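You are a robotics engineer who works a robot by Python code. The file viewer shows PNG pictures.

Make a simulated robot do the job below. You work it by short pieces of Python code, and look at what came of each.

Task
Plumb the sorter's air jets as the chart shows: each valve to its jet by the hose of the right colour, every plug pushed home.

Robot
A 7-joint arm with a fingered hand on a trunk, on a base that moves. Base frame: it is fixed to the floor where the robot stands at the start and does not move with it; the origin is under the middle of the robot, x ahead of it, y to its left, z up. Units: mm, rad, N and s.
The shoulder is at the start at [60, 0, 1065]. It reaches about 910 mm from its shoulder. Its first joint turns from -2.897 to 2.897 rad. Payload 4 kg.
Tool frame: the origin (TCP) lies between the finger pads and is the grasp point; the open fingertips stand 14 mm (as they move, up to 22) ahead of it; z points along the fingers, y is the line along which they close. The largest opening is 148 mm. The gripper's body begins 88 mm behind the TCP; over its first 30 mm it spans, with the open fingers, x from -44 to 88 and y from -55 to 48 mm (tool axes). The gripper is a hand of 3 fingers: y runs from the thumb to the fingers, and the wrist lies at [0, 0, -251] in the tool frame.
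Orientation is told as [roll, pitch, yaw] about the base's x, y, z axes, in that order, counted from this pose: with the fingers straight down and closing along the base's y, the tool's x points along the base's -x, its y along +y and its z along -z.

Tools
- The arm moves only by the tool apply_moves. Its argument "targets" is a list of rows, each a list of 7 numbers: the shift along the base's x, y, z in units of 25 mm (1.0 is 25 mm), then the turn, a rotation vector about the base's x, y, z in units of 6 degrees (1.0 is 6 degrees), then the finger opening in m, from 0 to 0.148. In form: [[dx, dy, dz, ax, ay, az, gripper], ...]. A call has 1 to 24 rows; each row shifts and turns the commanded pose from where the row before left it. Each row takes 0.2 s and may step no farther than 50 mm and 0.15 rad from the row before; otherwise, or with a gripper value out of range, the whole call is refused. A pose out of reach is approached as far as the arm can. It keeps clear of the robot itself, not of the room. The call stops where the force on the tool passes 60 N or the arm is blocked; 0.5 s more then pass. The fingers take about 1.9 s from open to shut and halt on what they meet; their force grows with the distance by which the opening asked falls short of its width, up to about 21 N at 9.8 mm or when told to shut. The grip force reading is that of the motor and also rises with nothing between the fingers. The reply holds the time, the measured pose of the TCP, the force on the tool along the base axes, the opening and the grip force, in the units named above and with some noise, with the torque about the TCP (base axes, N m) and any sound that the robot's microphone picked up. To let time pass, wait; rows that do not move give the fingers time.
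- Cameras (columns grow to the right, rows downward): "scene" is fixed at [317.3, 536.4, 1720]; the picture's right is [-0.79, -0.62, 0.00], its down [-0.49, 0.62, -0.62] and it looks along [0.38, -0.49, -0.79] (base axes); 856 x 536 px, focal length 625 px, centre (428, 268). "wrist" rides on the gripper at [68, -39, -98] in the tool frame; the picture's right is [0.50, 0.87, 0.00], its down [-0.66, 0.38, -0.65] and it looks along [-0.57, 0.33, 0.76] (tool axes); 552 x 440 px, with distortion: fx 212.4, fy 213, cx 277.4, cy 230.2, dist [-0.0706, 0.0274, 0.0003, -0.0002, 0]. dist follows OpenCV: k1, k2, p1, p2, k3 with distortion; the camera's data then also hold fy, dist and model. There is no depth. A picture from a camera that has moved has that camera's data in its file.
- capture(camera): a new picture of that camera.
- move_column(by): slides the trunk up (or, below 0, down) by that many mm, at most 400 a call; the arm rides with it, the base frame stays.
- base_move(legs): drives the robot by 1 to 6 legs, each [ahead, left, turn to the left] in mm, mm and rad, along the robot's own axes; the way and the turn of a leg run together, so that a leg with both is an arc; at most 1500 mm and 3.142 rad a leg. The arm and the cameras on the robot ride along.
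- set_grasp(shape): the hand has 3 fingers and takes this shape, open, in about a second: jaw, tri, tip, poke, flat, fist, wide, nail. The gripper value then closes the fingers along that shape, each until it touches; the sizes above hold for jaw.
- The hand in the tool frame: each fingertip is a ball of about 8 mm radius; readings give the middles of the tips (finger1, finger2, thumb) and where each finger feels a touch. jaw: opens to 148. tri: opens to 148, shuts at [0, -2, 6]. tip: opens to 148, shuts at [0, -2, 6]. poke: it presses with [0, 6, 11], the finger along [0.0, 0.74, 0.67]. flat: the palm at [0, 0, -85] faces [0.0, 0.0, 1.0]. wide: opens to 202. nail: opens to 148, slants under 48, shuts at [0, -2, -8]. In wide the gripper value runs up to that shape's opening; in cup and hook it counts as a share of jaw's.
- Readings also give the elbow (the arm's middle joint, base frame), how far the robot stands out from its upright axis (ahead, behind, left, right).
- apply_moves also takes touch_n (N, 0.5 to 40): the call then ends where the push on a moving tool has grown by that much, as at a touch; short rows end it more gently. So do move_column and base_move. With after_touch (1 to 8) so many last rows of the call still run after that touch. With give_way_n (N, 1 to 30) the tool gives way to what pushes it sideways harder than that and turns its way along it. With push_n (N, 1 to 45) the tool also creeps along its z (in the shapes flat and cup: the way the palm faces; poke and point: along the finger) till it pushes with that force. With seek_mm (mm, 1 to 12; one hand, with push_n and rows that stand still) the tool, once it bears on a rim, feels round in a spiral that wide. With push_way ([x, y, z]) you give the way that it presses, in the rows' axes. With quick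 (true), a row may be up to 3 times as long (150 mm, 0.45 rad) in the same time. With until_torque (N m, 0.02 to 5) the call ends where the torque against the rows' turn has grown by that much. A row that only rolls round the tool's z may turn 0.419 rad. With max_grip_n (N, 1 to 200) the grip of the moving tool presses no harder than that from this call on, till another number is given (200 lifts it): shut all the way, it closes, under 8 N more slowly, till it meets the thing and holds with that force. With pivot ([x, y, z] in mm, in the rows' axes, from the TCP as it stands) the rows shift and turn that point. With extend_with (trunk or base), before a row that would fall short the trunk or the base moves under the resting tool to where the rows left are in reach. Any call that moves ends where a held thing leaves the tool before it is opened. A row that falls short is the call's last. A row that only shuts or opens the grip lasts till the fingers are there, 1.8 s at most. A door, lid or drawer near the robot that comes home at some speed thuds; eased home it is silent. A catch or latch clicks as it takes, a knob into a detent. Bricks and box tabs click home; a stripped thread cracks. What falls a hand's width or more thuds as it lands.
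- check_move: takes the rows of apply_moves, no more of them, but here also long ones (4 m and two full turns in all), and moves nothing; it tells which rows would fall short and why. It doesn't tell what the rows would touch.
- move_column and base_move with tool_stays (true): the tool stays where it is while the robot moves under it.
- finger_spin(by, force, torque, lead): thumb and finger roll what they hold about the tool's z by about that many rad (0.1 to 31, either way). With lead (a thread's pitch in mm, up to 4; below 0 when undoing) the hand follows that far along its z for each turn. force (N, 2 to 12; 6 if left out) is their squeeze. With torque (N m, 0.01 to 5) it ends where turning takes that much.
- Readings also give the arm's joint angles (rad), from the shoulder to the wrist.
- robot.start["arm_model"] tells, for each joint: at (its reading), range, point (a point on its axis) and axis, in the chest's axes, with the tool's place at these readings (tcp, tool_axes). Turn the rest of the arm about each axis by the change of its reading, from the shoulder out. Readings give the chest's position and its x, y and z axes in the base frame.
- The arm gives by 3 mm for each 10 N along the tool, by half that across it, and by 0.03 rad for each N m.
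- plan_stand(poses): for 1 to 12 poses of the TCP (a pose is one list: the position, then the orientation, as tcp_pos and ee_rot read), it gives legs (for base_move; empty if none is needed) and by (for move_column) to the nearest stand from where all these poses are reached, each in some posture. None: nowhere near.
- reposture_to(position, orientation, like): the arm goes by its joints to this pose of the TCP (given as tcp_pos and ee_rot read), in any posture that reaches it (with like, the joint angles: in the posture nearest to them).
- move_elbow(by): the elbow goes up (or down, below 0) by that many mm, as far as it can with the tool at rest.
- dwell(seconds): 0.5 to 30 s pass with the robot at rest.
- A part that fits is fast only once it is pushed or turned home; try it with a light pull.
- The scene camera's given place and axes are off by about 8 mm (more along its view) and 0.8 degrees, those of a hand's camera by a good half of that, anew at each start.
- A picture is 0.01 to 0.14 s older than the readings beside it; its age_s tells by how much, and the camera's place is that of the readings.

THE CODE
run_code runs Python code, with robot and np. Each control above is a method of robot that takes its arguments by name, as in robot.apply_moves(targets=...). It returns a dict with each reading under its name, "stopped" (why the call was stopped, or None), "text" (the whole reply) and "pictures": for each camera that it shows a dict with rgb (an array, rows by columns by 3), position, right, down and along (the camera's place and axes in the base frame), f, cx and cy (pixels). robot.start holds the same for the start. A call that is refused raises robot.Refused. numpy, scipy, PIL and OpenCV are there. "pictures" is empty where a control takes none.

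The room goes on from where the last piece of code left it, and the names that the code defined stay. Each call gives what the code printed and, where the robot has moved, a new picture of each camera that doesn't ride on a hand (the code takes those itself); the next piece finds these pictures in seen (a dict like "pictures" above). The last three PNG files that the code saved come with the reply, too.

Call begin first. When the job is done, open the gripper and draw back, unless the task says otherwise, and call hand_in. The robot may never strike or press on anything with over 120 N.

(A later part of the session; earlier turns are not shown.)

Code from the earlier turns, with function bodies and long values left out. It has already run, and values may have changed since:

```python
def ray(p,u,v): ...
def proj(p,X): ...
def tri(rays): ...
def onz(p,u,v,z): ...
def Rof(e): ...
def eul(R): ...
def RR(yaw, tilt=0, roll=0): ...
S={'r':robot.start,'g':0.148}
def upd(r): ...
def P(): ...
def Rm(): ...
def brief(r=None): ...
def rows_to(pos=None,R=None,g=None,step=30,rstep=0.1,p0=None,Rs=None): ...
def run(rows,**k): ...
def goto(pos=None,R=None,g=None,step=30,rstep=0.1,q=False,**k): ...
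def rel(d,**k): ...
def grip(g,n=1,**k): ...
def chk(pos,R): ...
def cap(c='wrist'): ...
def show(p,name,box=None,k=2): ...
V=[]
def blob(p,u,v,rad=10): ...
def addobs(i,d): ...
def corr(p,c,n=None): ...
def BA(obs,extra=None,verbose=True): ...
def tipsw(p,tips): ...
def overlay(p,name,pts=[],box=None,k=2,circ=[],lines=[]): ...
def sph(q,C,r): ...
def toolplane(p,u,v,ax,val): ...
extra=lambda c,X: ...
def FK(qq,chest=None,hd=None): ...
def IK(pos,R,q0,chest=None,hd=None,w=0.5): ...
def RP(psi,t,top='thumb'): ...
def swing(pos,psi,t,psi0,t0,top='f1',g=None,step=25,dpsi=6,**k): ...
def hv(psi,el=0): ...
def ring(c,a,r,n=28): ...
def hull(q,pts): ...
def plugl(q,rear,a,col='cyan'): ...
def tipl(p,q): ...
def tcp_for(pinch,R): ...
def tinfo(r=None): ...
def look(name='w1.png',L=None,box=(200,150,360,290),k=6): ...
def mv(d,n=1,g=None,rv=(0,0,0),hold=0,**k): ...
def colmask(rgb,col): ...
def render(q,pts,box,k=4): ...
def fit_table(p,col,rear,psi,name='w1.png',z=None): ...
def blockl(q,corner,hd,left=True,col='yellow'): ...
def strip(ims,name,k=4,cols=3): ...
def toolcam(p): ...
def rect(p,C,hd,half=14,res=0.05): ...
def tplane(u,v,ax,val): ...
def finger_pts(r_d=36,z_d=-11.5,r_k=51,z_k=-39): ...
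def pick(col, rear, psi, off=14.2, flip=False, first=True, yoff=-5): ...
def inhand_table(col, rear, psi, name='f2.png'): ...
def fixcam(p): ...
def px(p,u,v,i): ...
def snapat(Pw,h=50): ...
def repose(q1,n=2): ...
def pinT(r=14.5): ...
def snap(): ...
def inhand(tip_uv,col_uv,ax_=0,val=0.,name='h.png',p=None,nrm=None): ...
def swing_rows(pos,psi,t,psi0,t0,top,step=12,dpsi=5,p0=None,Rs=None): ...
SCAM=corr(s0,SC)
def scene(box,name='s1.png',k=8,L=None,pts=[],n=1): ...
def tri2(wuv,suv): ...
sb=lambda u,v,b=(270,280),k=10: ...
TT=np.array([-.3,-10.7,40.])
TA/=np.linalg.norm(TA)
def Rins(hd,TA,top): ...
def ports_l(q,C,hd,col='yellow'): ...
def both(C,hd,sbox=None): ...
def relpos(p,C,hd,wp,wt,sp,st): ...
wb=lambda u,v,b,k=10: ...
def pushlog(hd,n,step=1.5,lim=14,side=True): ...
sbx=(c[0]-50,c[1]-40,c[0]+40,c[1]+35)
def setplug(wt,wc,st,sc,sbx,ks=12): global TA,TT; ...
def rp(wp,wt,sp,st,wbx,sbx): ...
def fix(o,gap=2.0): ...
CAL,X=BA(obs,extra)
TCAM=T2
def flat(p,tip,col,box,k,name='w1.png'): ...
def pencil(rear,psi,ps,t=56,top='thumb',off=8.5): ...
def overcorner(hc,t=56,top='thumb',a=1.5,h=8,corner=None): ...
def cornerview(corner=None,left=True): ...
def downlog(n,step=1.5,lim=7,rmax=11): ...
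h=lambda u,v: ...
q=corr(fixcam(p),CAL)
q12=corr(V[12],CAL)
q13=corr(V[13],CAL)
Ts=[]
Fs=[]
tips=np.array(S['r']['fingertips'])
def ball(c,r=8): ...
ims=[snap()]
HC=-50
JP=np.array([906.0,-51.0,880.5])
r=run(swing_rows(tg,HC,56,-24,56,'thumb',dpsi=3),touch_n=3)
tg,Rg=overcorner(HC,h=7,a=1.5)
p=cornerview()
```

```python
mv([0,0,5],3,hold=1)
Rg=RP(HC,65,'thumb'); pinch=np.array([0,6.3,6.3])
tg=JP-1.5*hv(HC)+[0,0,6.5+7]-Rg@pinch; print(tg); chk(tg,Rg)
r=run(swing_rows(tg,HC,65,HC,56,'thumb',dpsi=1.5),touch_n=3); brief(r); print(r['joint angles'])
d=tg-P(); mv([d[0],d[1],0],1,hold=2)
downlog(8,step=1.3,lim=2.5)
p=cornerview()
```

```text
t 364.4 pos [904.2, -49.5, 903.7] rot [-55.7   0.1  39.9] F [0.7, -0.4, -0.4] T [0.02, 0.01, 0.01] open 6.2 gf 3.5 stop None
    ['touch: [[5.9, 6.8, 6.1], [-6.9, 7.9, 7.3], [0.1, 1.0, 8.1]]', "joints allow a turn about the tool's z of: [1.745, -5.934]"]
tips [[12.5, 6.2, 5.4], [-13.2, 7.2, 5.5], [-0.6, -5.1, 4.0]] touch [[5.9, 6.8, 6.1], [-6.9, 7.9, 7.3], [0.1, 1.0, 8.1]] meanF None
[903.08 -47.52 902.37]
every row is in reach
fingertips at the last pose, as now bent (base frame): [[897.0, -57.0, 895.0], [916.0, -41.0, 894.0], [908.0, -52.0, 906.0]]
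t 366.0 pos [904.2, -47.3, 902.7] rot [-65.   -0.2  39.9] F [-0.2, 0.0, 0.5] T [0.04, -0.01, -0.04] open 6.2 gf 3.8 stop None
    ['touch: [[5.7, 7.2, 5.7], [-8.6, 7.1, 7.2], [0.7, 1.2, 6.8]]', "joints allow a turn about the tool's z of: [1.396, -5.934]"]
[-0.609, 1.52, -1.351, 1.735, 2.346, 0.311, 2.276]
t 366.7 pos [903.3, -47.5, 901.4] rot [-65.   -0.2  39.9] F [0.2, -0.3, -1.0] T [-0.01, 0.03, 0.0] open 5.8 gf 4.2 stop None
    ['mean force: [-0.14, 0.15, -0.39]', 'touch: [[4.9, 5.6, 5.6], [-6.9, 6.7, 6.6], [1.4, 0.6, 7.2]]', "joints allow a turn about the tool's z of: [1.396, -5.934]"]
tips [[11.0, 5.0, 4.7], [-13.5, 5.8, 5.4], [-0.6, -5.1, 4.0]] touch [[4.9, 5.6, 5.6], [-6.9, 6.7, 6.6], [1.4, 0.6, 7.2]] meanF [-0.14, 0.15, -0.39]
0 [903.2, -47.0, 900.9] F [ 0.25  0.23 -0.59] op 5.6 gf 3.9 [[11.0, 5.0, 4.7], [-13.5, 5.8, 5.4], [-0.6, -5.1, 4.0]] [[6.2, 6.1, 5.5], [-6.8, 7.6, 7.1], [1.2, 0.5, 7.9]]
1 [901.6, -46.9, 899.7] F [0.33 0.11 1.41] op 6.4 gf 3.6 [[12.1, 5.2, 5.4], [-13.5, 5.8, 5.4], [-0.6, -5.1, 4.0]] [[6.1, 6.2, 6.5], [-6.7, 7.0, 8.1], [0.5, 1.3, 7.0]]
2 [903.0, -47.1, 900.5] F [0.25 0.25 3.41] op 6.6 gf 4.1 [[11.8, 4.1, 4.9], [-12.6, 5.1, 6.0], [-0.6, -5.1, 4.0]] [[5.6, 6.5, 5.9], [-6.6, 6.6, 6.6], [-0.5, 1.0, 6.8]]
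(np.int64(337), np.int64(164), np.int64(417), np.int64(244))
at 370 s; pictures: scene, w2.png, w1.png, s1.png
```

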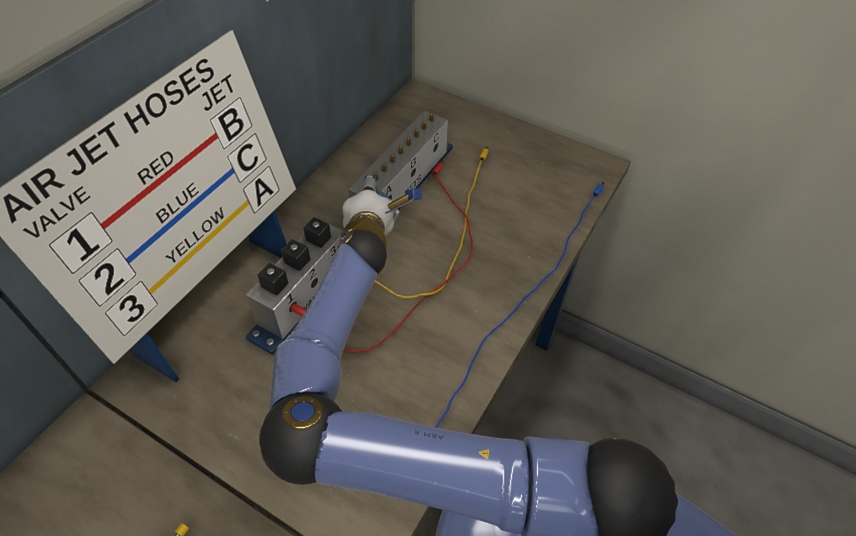

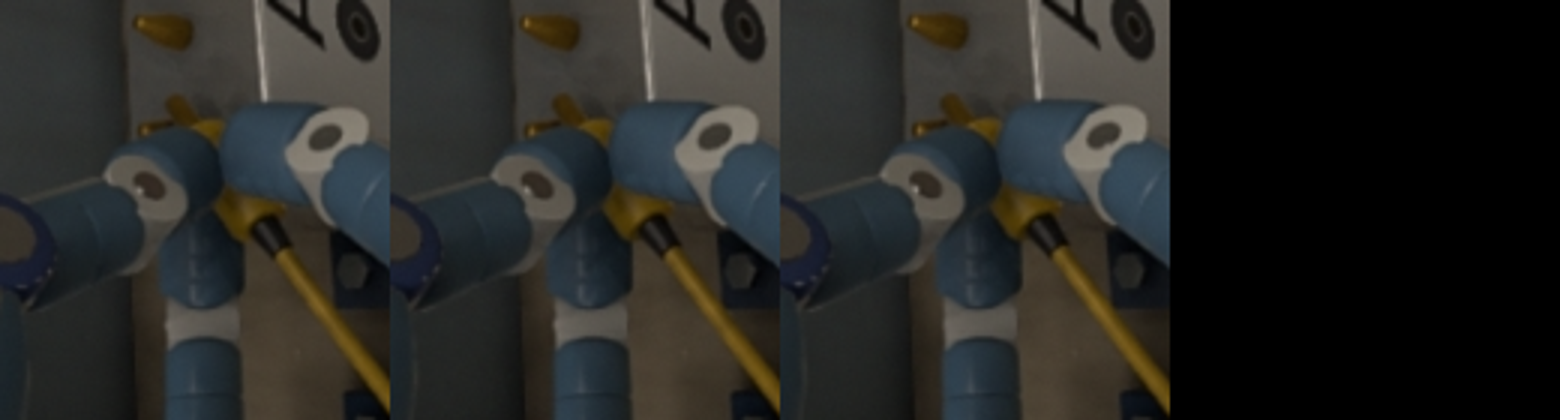

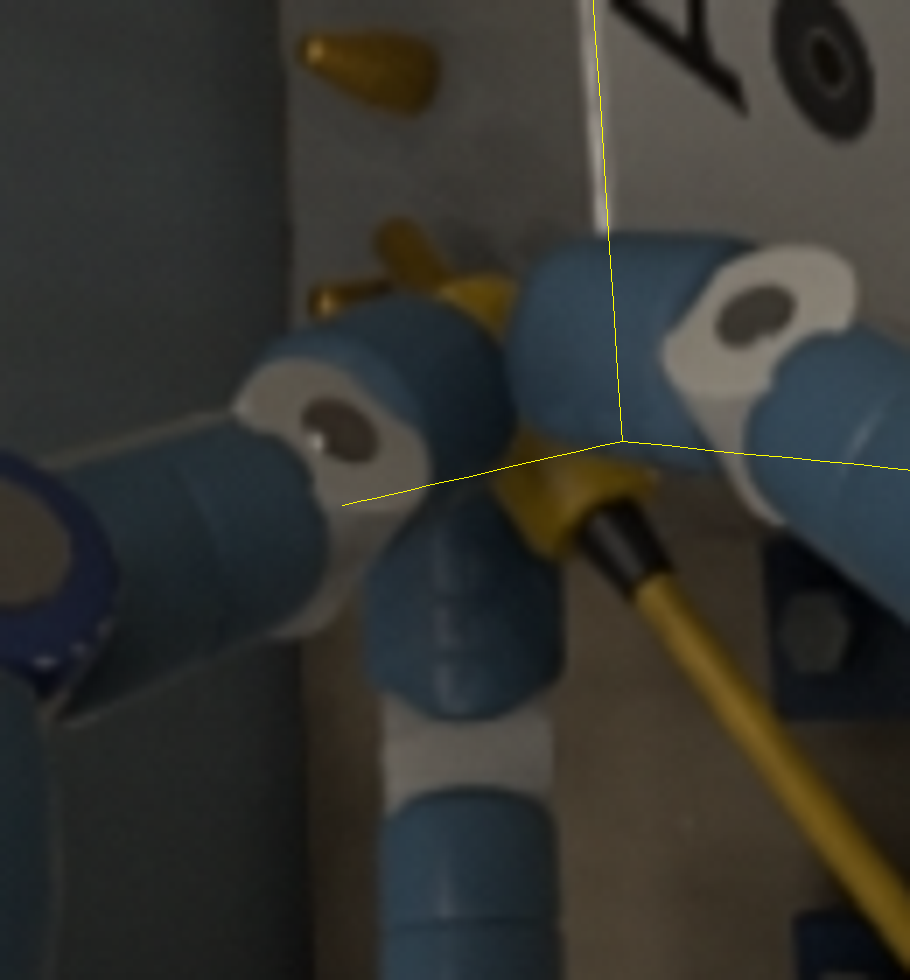

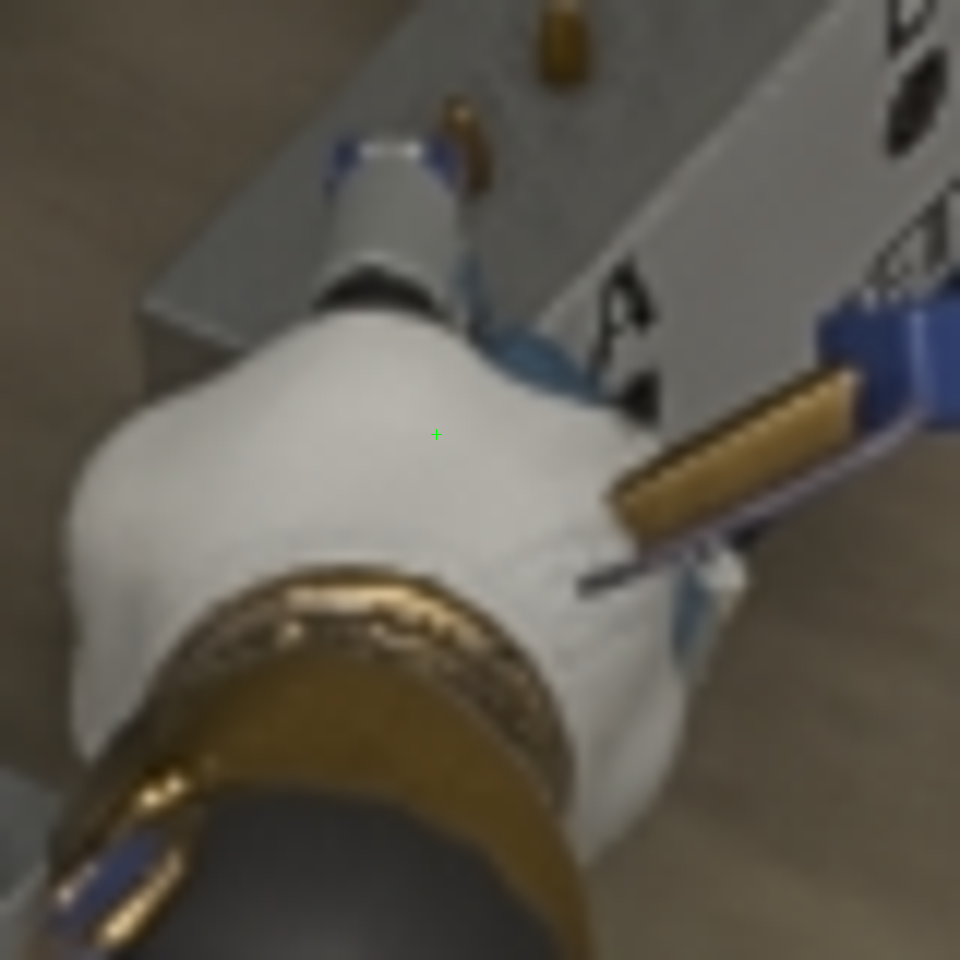

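```python
r=run([[0,0,-1.5/25,0,0,0,0],[0,0,-1.5/25,0,0,0,.0095],[0,0,-1.5/25,0,0,0,.0095]]+[[0,0,0,0,0,0,.0095]]*2); brief(r); tinfo()
p=cap(); overlay(p,'w1.png',k=7,box=(215,165,345,305))
```

```text
t 371.3 pos [901.3, -47.1, 896.1] rot [-65.2  -0.2  39.9] F [-0.1, 0.3, 5.2] T [-0.04, -0.05, 0.0] open 8.6 gf 0.0 stop None
    ['mean force: [-0.04, 0.3, 4.02]', 'touch: [[5.9, 5.3, 4.7], [-6.9, 6.1, 5.8], [-0.1, -2.4, 8.3]]', "joints allow a turn about the tool's z of: [1.396, -5.934]"]
tips [[13.5, 5.4, 6.1], [-15.2, 5.9, 6.0], [-0.3, -8.6, 4.8]] touch [[5.9, 5.3, 4.7], [-6.9, 6.1, 5.8], [-0.1, -2.4, 8.3]] meanF [-0.04, 0.3, 4.02]
at 371 s; pictures: scene, w1.png
```

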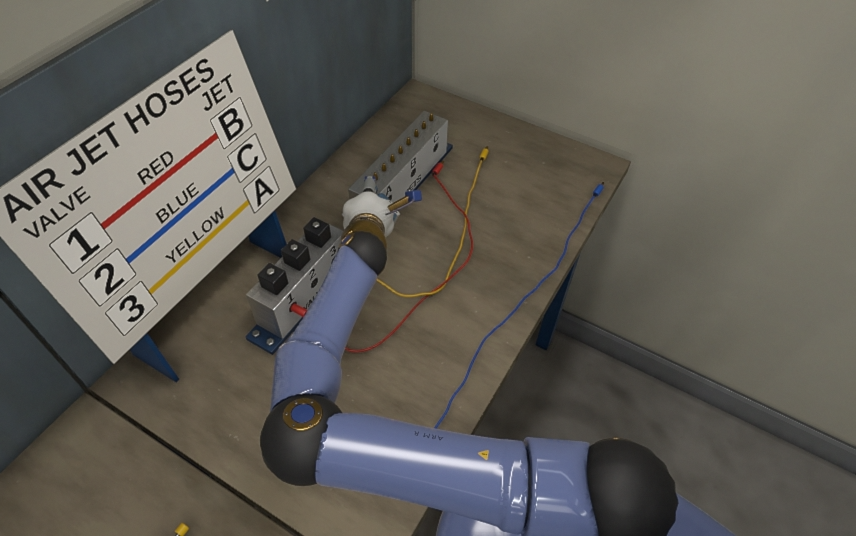

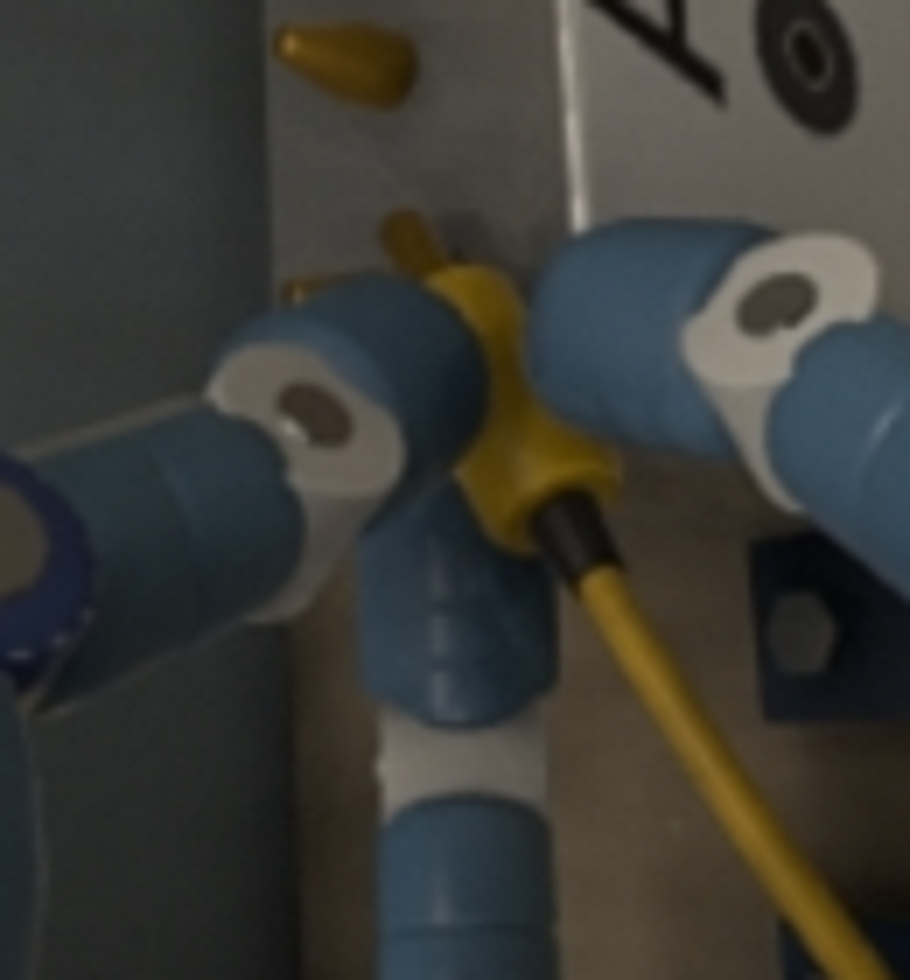

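```python
r=run([[0,0,-1.5/25,0,0,0,.0095],[0,0,-1.3/25,0,0,0,.013],[0,0,-1.2/25,0,0,0,.013]]+[[0,0,0,0,0,0,.013]]*2); brief(r); tinfo()
p=cap(); overlay(p,'w1.png',k=7,box=(215,165,345,305))
```

```text
t 372.8 pos [901.5, -47.7, 894.0] rot [-65.4   0.   39.9] F [1.1, 0.6, 6.6] T [-0.07, -0.05, -0.02] open 12.2 gf 0.1 stop None
    ['mean force: [-0.03, 0.36, 6.95]', 'touch: [[6.2, 4.6, 4.3], [-7.5, 3.6, 5.6], [0.0, -5.1, 7.3]]', "joints allow a turn about the tool's z of: [1.396, -5.934]"]
tips [[12.1, 5.2, 4.6], [-13.7, 5.7, 6.0], [0.2, -10.1, 5.0]] touch [[6.2, 4.6, 4.3], [-7.5, 3.6, 5.6], [0.0, -5.1, 7.3]] meanF [-0.03, 0.36, 6.95]
at 373 s; pictures: scene, w1.png
```

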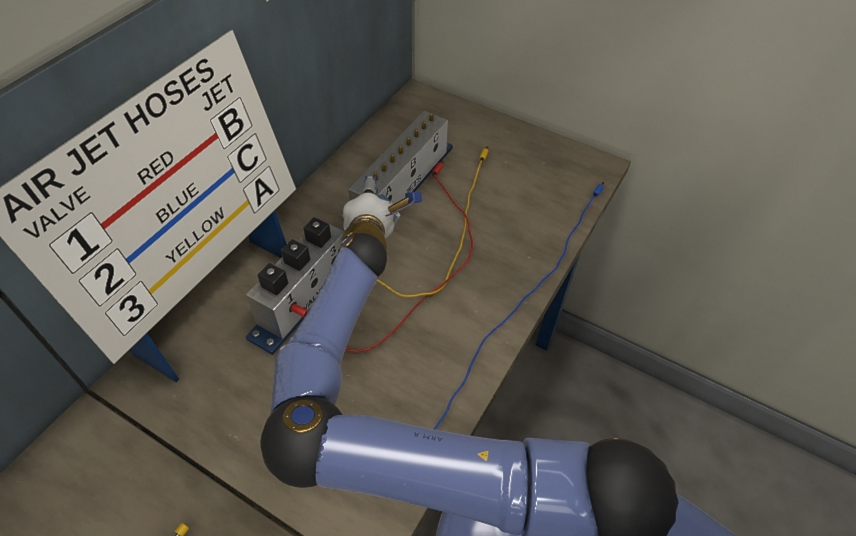

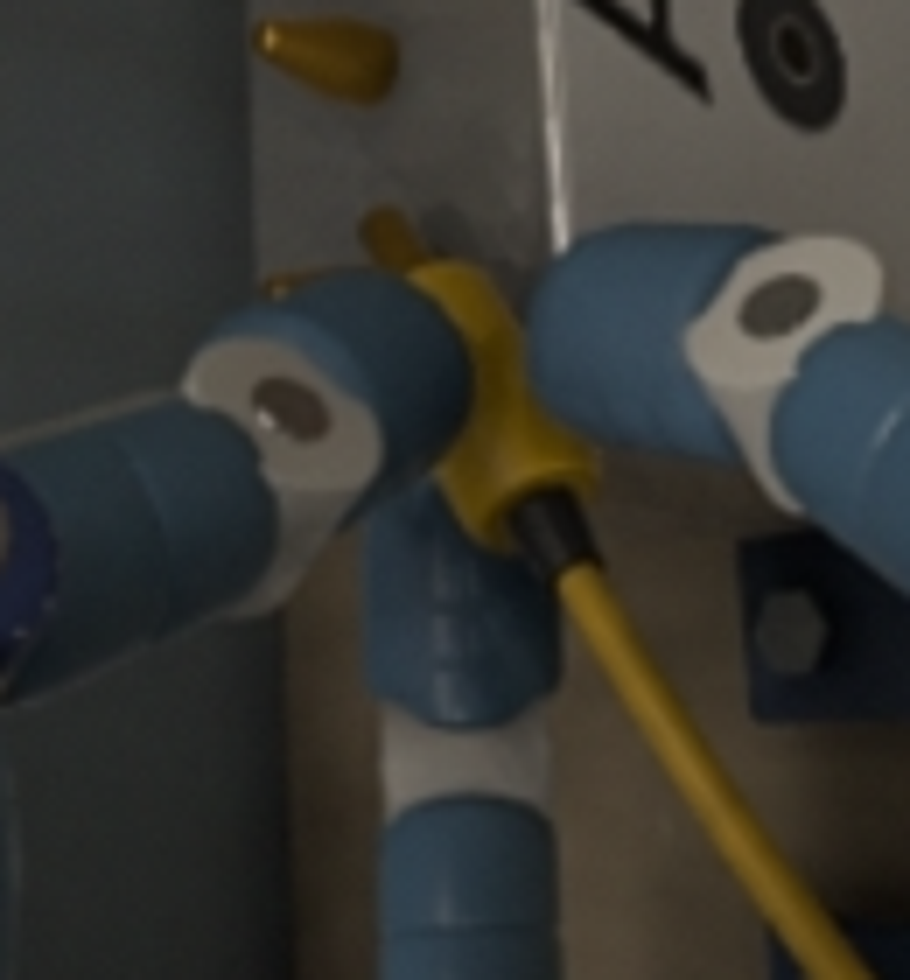

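```python
r=run([[0,0,-1.0/25,0,0,0,.0162]]+[[0,0,0,0,0,0,.0162]]*2); brief(r); tinfo(); ims=[snap()]
mv([0,0,0],4,g=0,max_grip_n=6); ims.append(snap())
mv([0,0,8],4,hold=1); ims.append(snap())
mv(np.array([0,0,14.]),3,hold=1); ims.append(snap())
strip(ims,'w1.png',k=4,cols=2)
```

```text
t 373.6 pos [901.5, -45.0, 893.1] rot [-65.4   0.   39.9] F [0.3, 1.0, 8.5] T [-0.05, -0.06, 0.01] open 13.7 gf 0.0 stop None
    ['mean force: [-0.1, 0.55, 8.61]', 'touch: [-, -, [0.3, -5.8, 7.1]]', "joints allow a turn about the tool's z of: [1.396, -5.934]"]
tips [[14.3, 5.4, 6.4], [-15.2, 6.0, 4.7], [-0.1, -10.8, 5.4]] touch [None, None, [0.3, -5.8, 7.1]] meanF [-0.1, 0.55, 8.61]
t 374.6 pos [902.8, -46.4, 889.4] rot [-65.4   0.   39.9] F [0.9, 1.1, 4.0] T [-0.07, -0.06, 0.01] open 13.0 gf 6.2 stop None
    ['mean force: [0.09, 0.37, 5.51]', 'touch: [[6.0, 2.8, 4.6], [-6.9, 4.6, 4.1], [-0.8, -7.6, 7.4]]', "joints allow a turn about the tool's z of: [1.396, -5.934]"]
tips [[11.8, 4.8, 6.2], [-12.0, 5.6, 6.8], [-0.5, -13.0, 5.5]] touch [[6.0, 2.8, 4.6], [-6.9, 4.6, 4.1], [-0.8, -7.6, 7.4]] meanF [0.09, 0.37, 5.51]
t 376.0 pos [901.5, -48.9, 898.9] rot [-65.1  -0.1  39.9] F [0.5, 0.1, -0.6] T [0.01, -0.01, -0.03] open 13.1 gf 6.1 stop None
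    ['touch: [[6.3, 2.8, 5.4], [-7.7, 2.8, 4.8], [0.0, -7.2, 6.7]]', "joints allow a turn about the tool's z of: [1.396, -5.934]"]
tips [[11.3, 4.8, 5.3], [-12.3, 6.1, 3.9], [-0.5, -13.0, 5.5]] touch [[6.3, 2.8, 5.4], [-7.7, 2.8, 4.8], [0.0, -7.2, 6.7]] meanF None
t 377.1 pos [902.6, -48.3, 912.6] rot [-65.1  -0.1  39.9] F [0.0, -0.1, 0.7] T [0.0, 0.0, 0.0] open 12.0 gf 4.5 stop None
    ['touch: [[6.2, 3.1, 6.9], [-7.8, 3.7, 5.0], [-1.5, -4.6, 5.4]]', "joints allow a turn about the tool's z of: [1.396, -5.934]"]
tips [[12.5, 4.0, 6.0], [-13.1, 5.3, 5.8], [-0.2, -11.8, 5.5]] touch [[6.2, 3.1, 6.9], [-7.8, 3.7, 5.0], [-1.5, -4.6, 5.4]] meanF None
at 377 s; pictures: scene, w1.png
```

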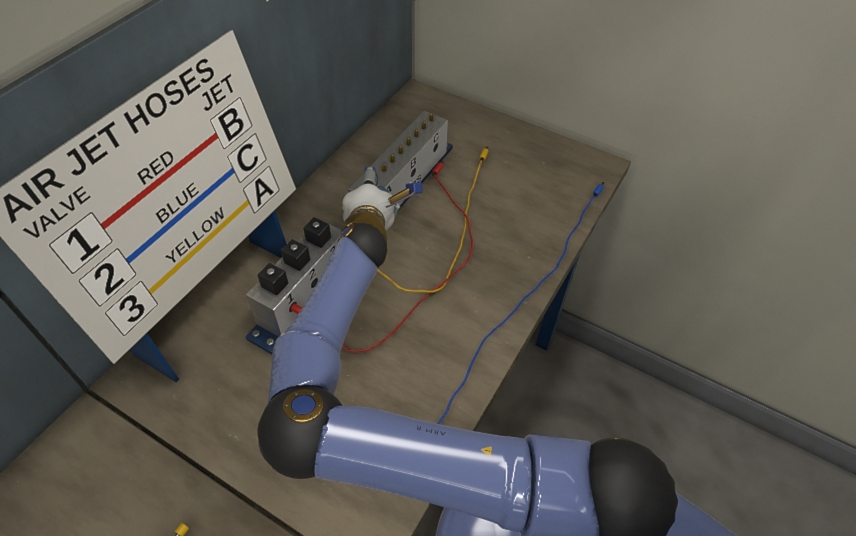

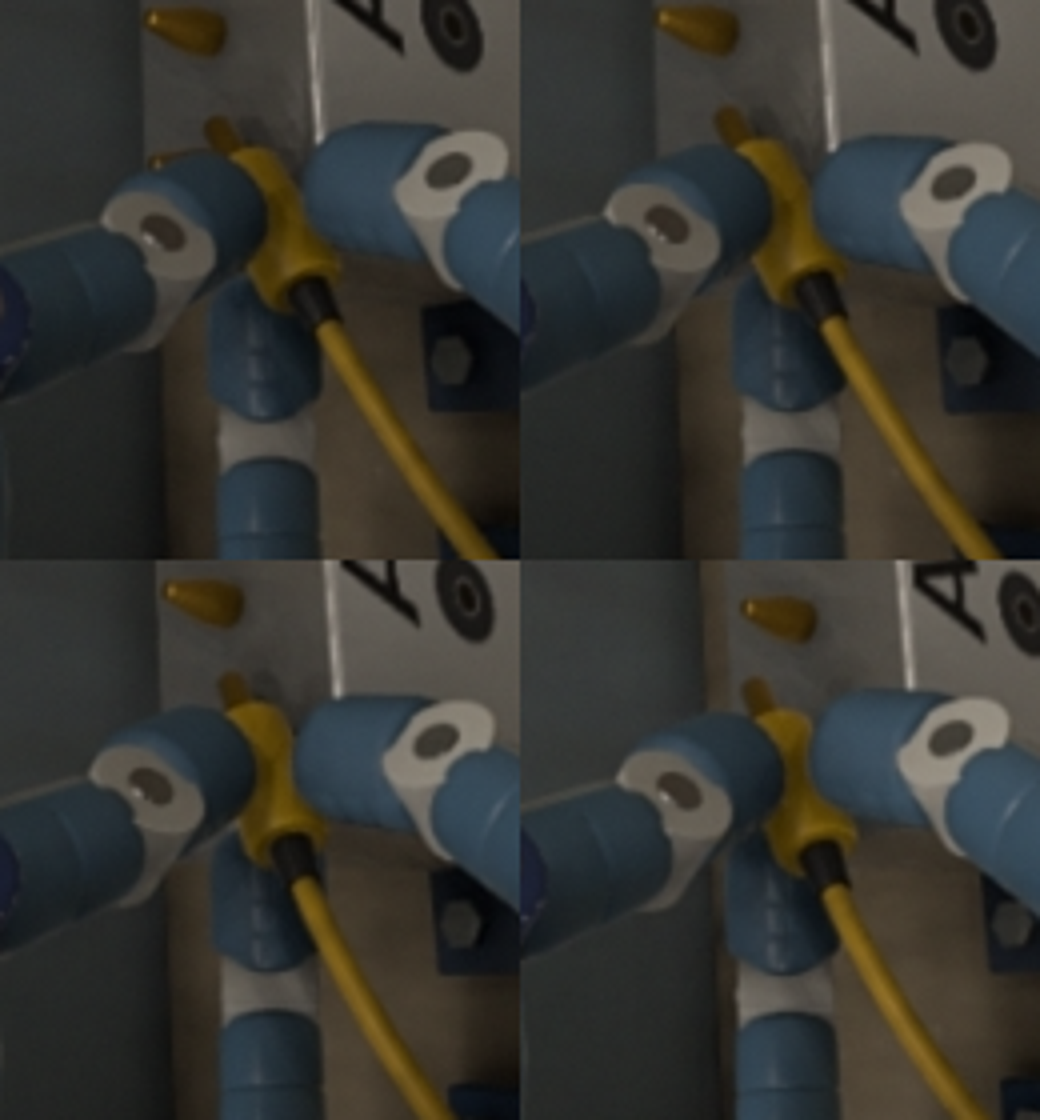

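```python
C=X['v3'].copy(); HD=8.3
r=run(swing_rows((850,0,915),-20,66,-50,65,'thumb',dpsi=4),max_grip_n=7); brief(r)
pos=C-58*hv(HD)+[0,0,8]
r=run(swing_rows(pos,HD,73,-20,66,'thumb',dpsi=4),touch_n=4); brief(r); tinfo(); print(r['joint angles'])
def lookplug():
    global p,sbx
    p=cap(); overlay(p,'w1.png',box=(235,170,315,260),k=11)
    c=proj(SCAM,P()+Rm()@[0,-4,18]).astype(int); sbx=(c[0]-40,c[1]-35,c[0]+40,c[1]+45); print(sbx)
    scene(sbx,k=12,n=3)
lookplug()
```

```text
t 379.1 pos [851.8, 0.4, 913.7] rot [-66.    0.1  70.1] F [-0.3, 0.1, -0.5] T [0.01, -0.01, 0.01] open 12.0 gf 5.1 stop None
    ['touch: [[6.4, 3.5, 5.0], [-8.3, 4.3, 4.6], [-0.9, -5.0, 4.9]]', "joints allow a turn about the tool's z of: [2.269, -4.887]"]
t 383.4 pos [825.6, 69.8, 848.2] rot [-72.8  -0.1  98.4] F [-0.2, 0.0, -0.6] T [0.01, 0.01, 0.01] open 11.0 gf 5.1 stop None
    ['touch: [[7.0, 4.7, 5.3], [-6.6, 4.1, 5.3], [-1.7, -4.0, 6.6]]', "joints allow a turn about the tool's z of: [4.363, -3.84]"]
tips [[11.3, 4.7, 5.6], [-13.1, 5.6, 4.9], [-0.1, -9.2, 4.6]] touch [[7.0, 4.7, 5.3], [-6.6, 4.1, 5.3], [-1.7, -4.0, 6.6]] meanF None
[-0.251, 1.323, -0.927, 2.126, 2.777, 1.686, 0.808]
(np.int64(313), np.int64(232), np.int64(393), np.int64(312))
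at 383 s; pictures: scene, w1.png, s1.png
```

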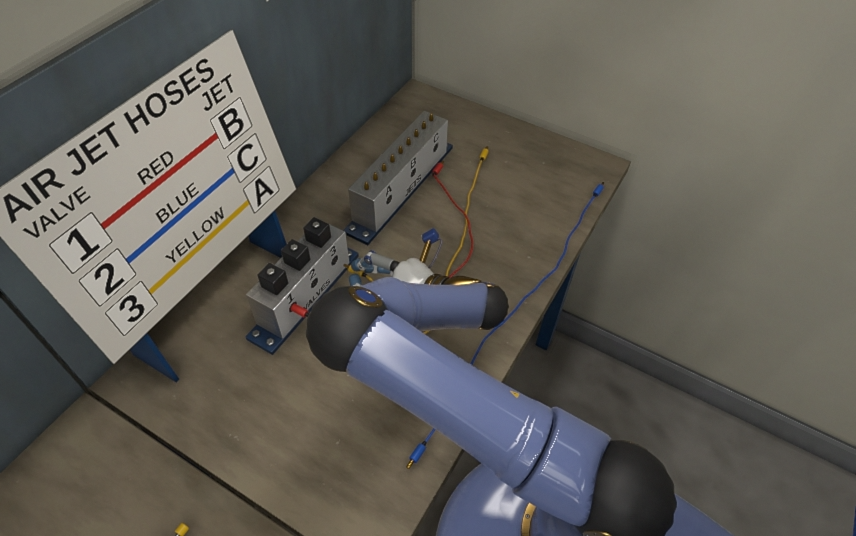

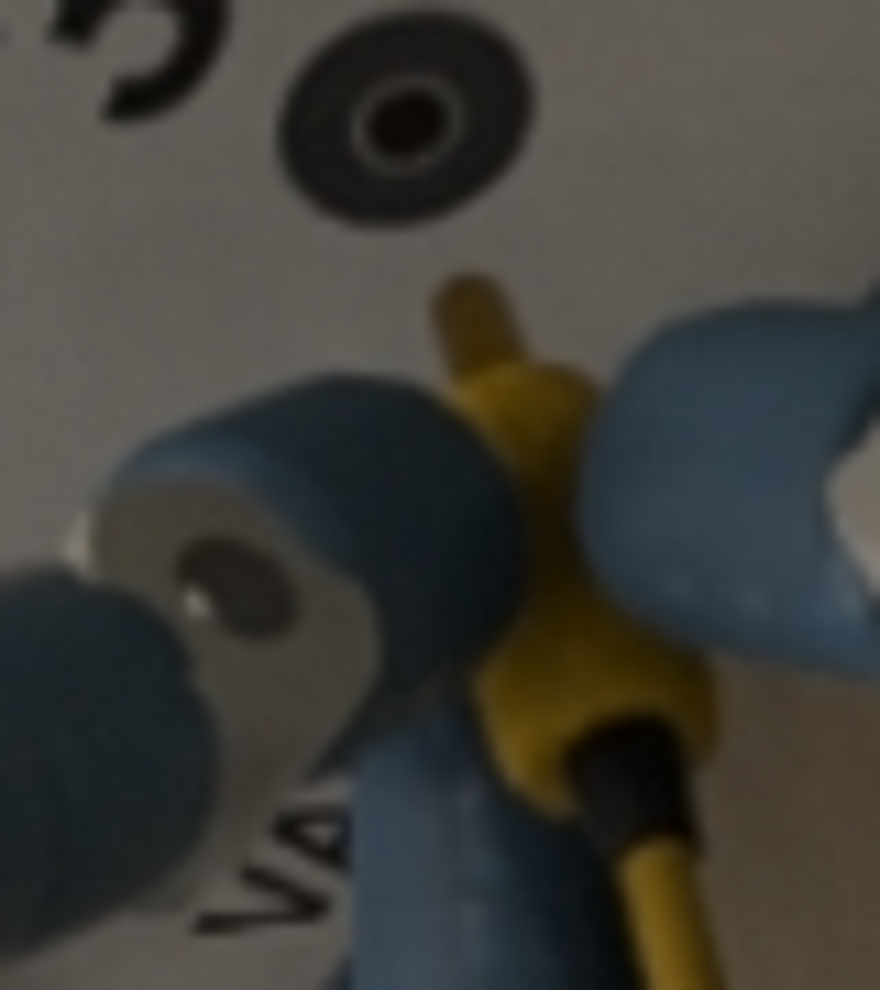

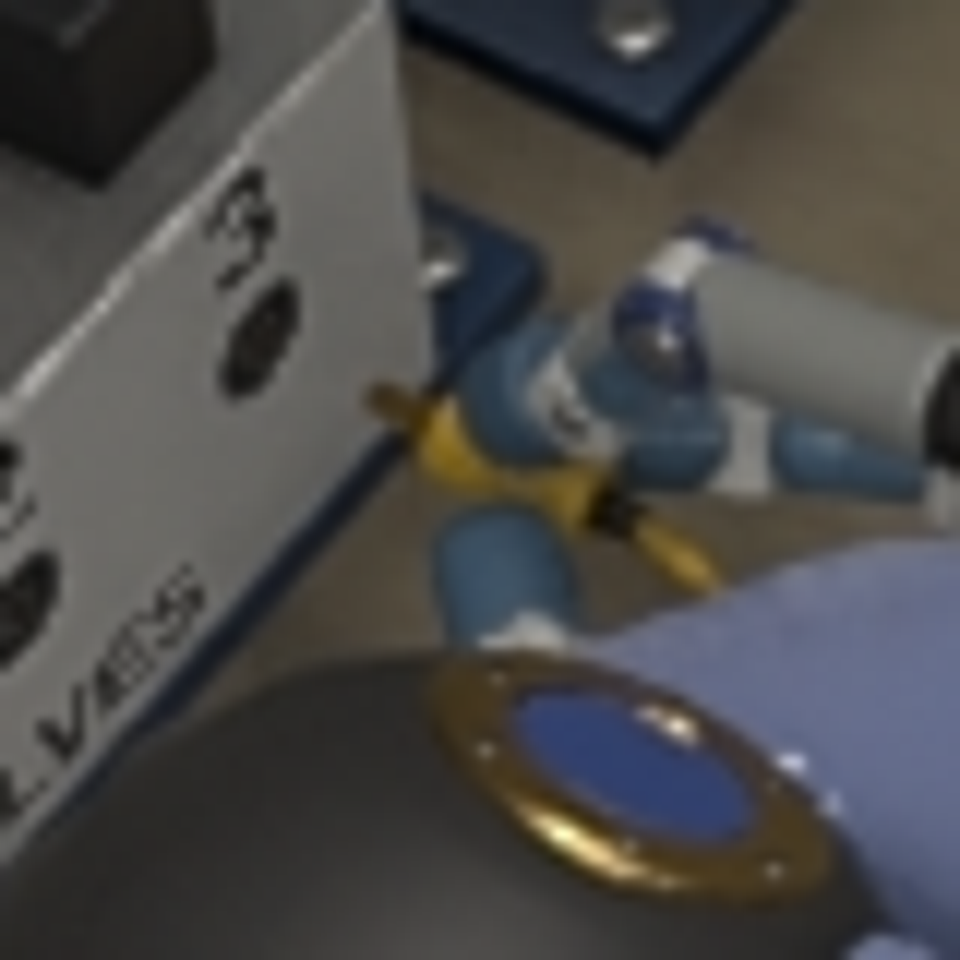

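```python
setplug((466,292),(660,848),(372,393),(638,524),sbx)
Ri=Rins(HD,TA,'thumb'); tg=C-7*hv(HD)-Ri@TT; print(tg,np.degrees(eul(Ri)))
goto(tg-4*hv(HD),Ri,step=6,rstep=.04,touch_n=3); mv(tg-P(),2,hold=2,touch_n=3)
p=both(C,HD)
```

```text
stereo [-0.54 -4.95 39.52] [-1.25  7.99 -7.62] 1.5 1.8 48.88631476473875 [ 0.01 -0.26  0.96]
tip [ 0.   -5.05 38.06] collar [ 0.    7.34 -9.54] len 49.180665263415925 axis [ 0.   -0.25  0.97] pitch 75.40593133514298
[-0.27 -5.   38.79] [ 0.01 -0.26  0.97]
[841.04  70.64 845.84] [-75.03   0.02  98.72]
t 384.3 pos [837.8, 69.8, 847.5] rot [-75.2   0.1  98.5] F [0.3, -0.4, -0.2] T [0.01, -0.02, 0.02] open 11.0 gf 4.1 stop None
    ['touch: [[6.7, 4.0, 5.7], [-6.8, 3.7, 4.8], [-1.2, -3.7, 6.1]]', "joints allow a turn about the tool's z of: [4.363, -3.84]"]
t 385.6 pos [840.1, 70.6, 845.1] rot [-75.2   0.   98.5] F [0.2, 0.4, 0.1] T [0.04, -0.02, 0.02] open 11.0 gf 4.8 stop None
    ['mean force: [-0.2, -0.07, -0.1]', 'touch: [[6.8, 4.2, 5.4], [-6.5, 5.0, 5.2], [-0.9, -2.3, 5.6]]', "joints allow a turn about the tool's z of: [4.538, -3.84]"]
tips [[11.3, 4.7, 5.6], [-12.9, 6.7, 6.3], [-0.1, -9.2, 4.6]] touch [[6.8, 4.2, 5.4], [-6.5, 5.0, 5.2], [-0.9, -2.3, 5.6]] meanF [-0.2, -0.07, -0.1]
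tip rel port: ahead -7.9 left -0.0 up -0.6 axis [8.13 0.15]
wbox (np.int64(231), np.int64(155), np.int64(321), np.int64(255))
sbox (np.int64(314), np.int64(234), np.int64(384), np.int64(294))
at 386 s; pictures: scene, h.png, w1.png, s1.png
```

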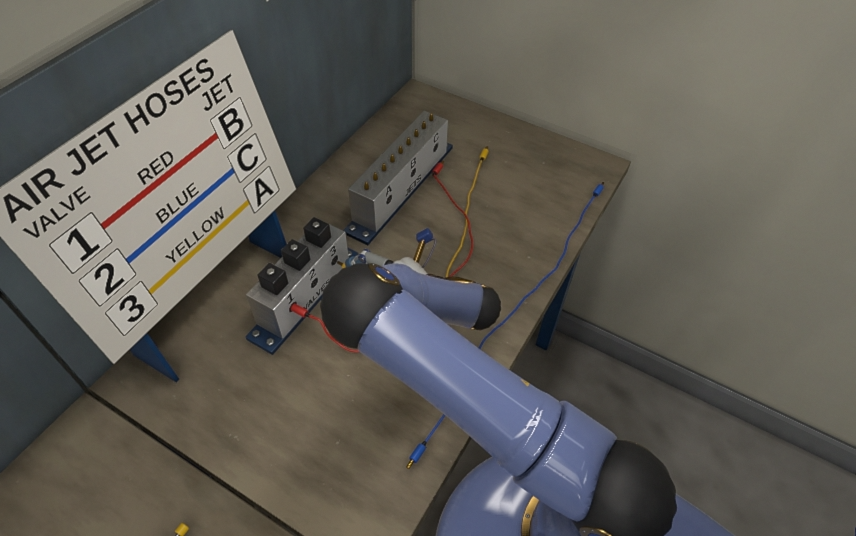

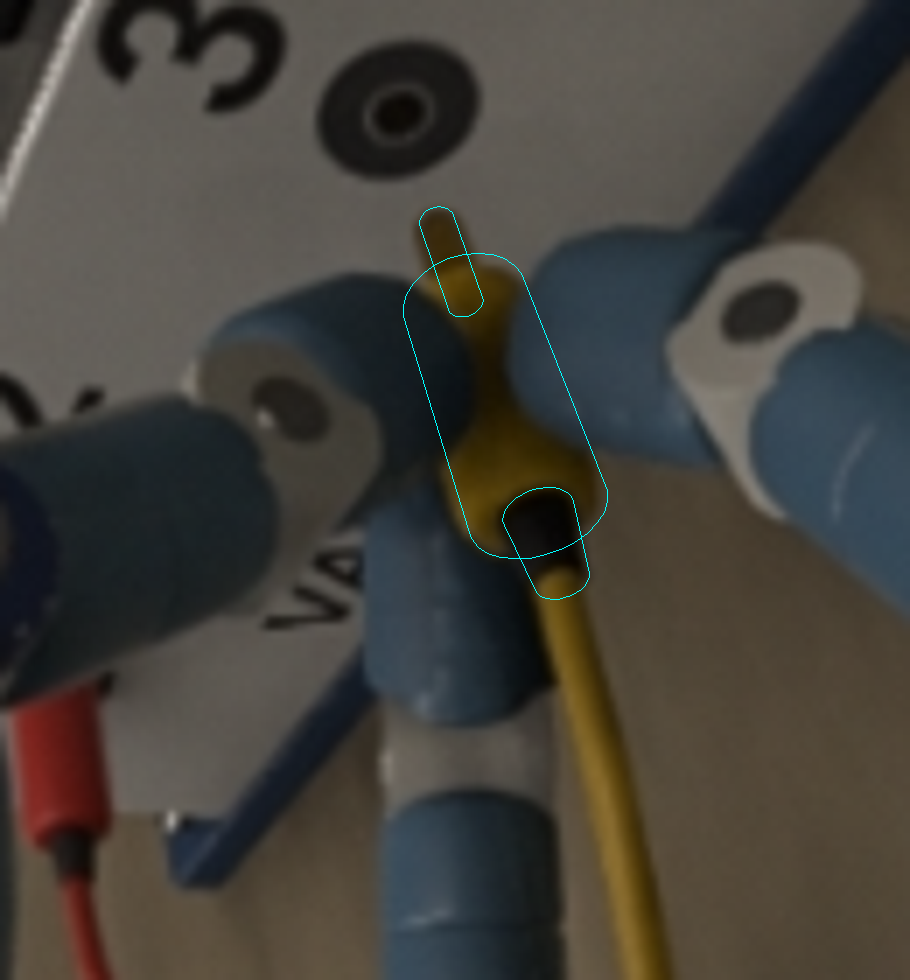

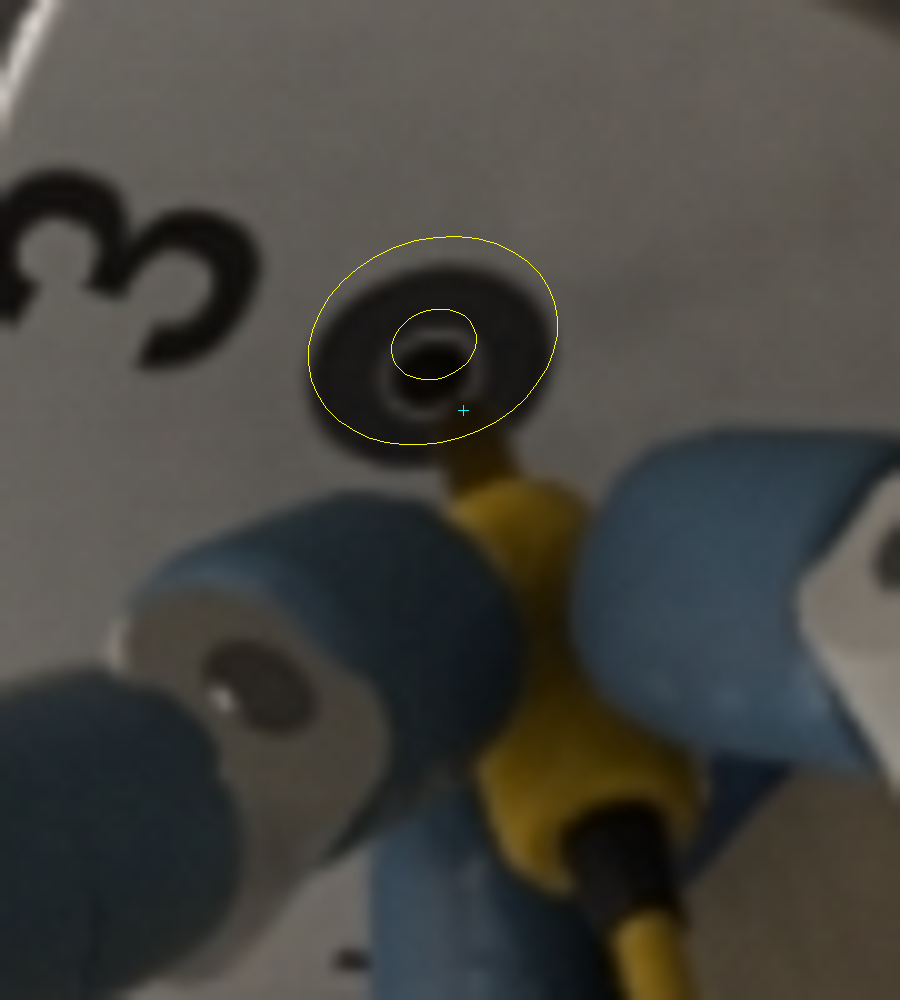

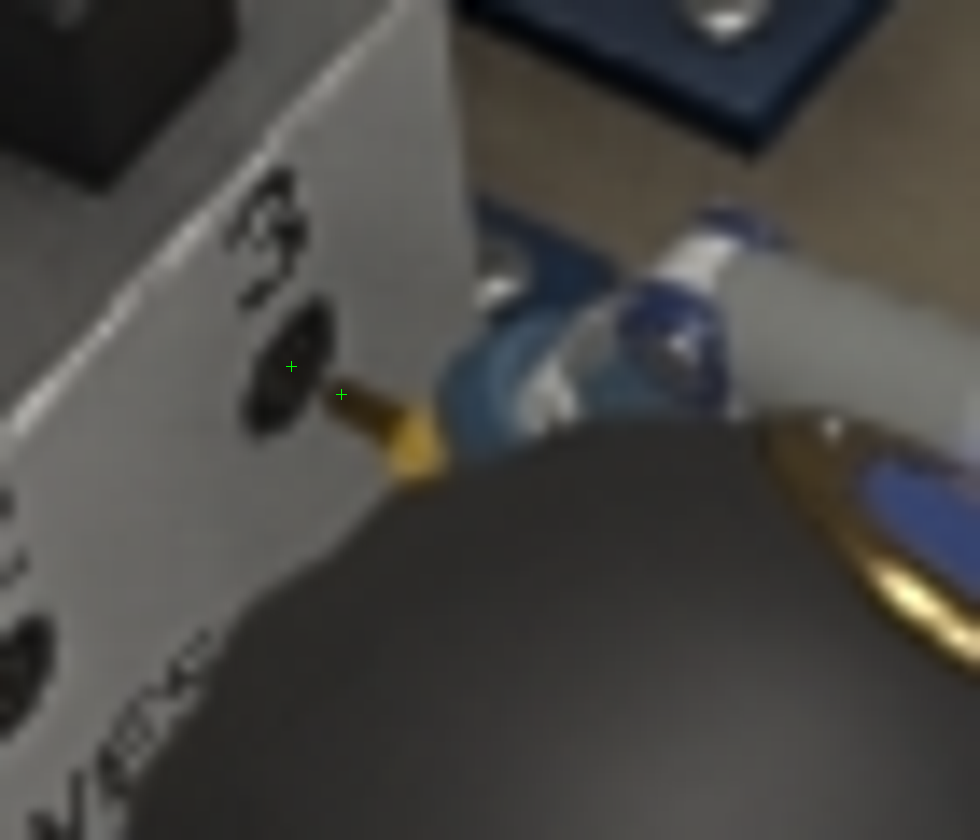

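```python
HC=-49; TC=67
def tocorner(psi0,t0,a=3.5,h=7,yp=4):
    Rg=RP(HC,TC,'thumb'); tg=JP+[0,0,1.0]-a*hv(HC)+[0,0,6.5+h]-Rg@np.array([0,yp,6.]); print('tg',tg)
    return tg,Rg
tg,Rg=tocorner(0,0)
mv(-15*hv(HD)+[0,0,5],2,max_grip_n=4)
rows=swing_rows((850,0,915),-20,70,HD,75,'thumb',step=18,dpsi=5)
rows+=swing_rows(tg+[0,0,12],HC,TC,-20,70,'thumb',step=14,dpsi=4,p0=np.array([850,0,915.]),Rs=RP(-20,70,'thumb'))
r=run(rows); brief(r); tinfo(); print(r['joint angles'])
mv(tg-P(),3,hold=1,touch_n=3)
d=tg-P(); mv([d[0]*.7,d[1]*.7,-9],7,touch_n=2.5); mv([0,0,0],2)
p=cap(); q=corr(fixcam(p),CAL); overlay(p,'w1.png',k=7,box=(215,165,345,305),lines=blockl(q,JP,7.4))
```

```text
tg [901.11 -45.37 901.03]
t 386.5 pos [827.0, 68.3, 849.7] rot [-75.2   0.   98.5] F [0.3, 0.0, 0.3] T [-0.02, -0.02, 0.0] open 11.7 gf 3.3 stop None
    ['touch: [[6.8, 5.0, 6.4], [-6.5, 5.6, 4.4], [-0.3, -3.2, 5.1]]', "joints allow a turn about the tool's z of: [4.538, -3.84]"]
tips [[12.2, 6.2, 6.0], [-12.9, 6.7, 6.3], [-0.1, -9.2, 4.6]] touch [[6.8, 5.0, 6.4], [-6.5, 5.6, 4.4], [-0.3, -3.2, 5.1]] meanF None
t 388.1 pos [845.2, 16.0, 899.8] rot [-71.4  -0.1  77.2] F [0.0, -0.5, -0.4] T [-0.02, 0.05, -0.02] open 12.0 gf 4.1 stop None
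    ['touch: [[6.9, 3.0, 6.3], [-7.5, 5.2, 5.0], [0.6, -2.6, 5.3]]', 'out of reach, approached as far as the arm can: row 5 (row 5: joint 5 at its end (1 is at the shoulder); short by 6.0 mm and 0.035 rad)', "joints allow a turn about the tool's z of: [2.793, -3.665]"]
tips [[12.2, 6.2, 6.0], [-13.2, 4.7, 5.0], [-0.1, -9.2, 4.6]] touch [[6.9, 3.0, 6.3], [-7.5, 5.2, 5.0], [0.6, -2.6, 5.3]] meanF None
[0.066, 0.806, -0.454, 2.18, 2.859, 1.114, 0.389]
t 391.9 pos [899.0, -45.0, 902.1] rot [-71.3   0.   77.3] F [0.2, -0.6, 0.4] T [0.03, -0.02, 0.0] open 11.8 gf 3.3 stop None
    ['touch: [[7.0, 4.2, 6.4], [-6.7, 5.0, 4.8], [2.0, -3.0, 5.9]]', "joints allow a turn about the tool's z of: [3.316, -4.189]"]
tips [[12.2, 6.2, 6.0], [-12.6, 5.9, 5.0], [-0.2, -10.5, 5.3]] touch [[7.0, 4.2, 6.4], [-6.7, 5.0, 4.8], [2.0, -3.0, 5.9]] meanF None
t 393.8 pos [900.5, -47.3, 896.4] rot [-71.3   0.   77.3] F [0.4, -0.4, 1.8] T [0.01, -0.01, 0.04] open 11.8 gf 3.1 stop stopped in row 7: the force on the tool changed by as much as was asked; the commanded pose now lies on the row's line, as far along as the tool got
    ['touch: [[9.0, 5.8, 6.9], [-6.9, 5.7, 5.5], [0.8, -3.9, 6.1]]', "joints allow a turn about the tool's z of: [3.316, -4.189]", "stopped in row 7: the force on the tool changed by as much as was asked; the commanded pose now lies on the row's line, as far along as the tool got"]
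tips [[12.2, 5.8, 4.7], [-13.1, 6.2, 5.9], [-0.1, -9.8, 4.0]] touch [[9.0, 5.8, 6.9], [-6.9, 5.7, 5.5], [0.8, -3.9, 6.1]] meanF None
t 394.5 pos [900.8, -46.9, 896.7] rot [-71.3  -0.2  77.3] F [-1.7, 0.1, 2.2] T [-0.03, 0.02, -0.03] open 11.9 gf 4.1 stop None
    ['mean force: [-0.96, 0.16, 1.42]', 'touch: [[9.6, 7.4, 7.8], [-6.0, 3.8, 4.8], [0.2, -3.8, 6.4]]', "joints allow a turn about the tool's z of: [3.316, -4.189]"]
tips [[12.3, 5.3, 6.2], [-13.3, 5.3, 6.9], [-0.1, -9.8, 4.0]] touch [[9.6, 7.4, 7.8], [-6.0, 3.8, 4.8], [0.2, -3.8, 6.4]] meanF [-0.96, 0.16, 1.42]
at 395 s; pictures: scene, w1.png
```

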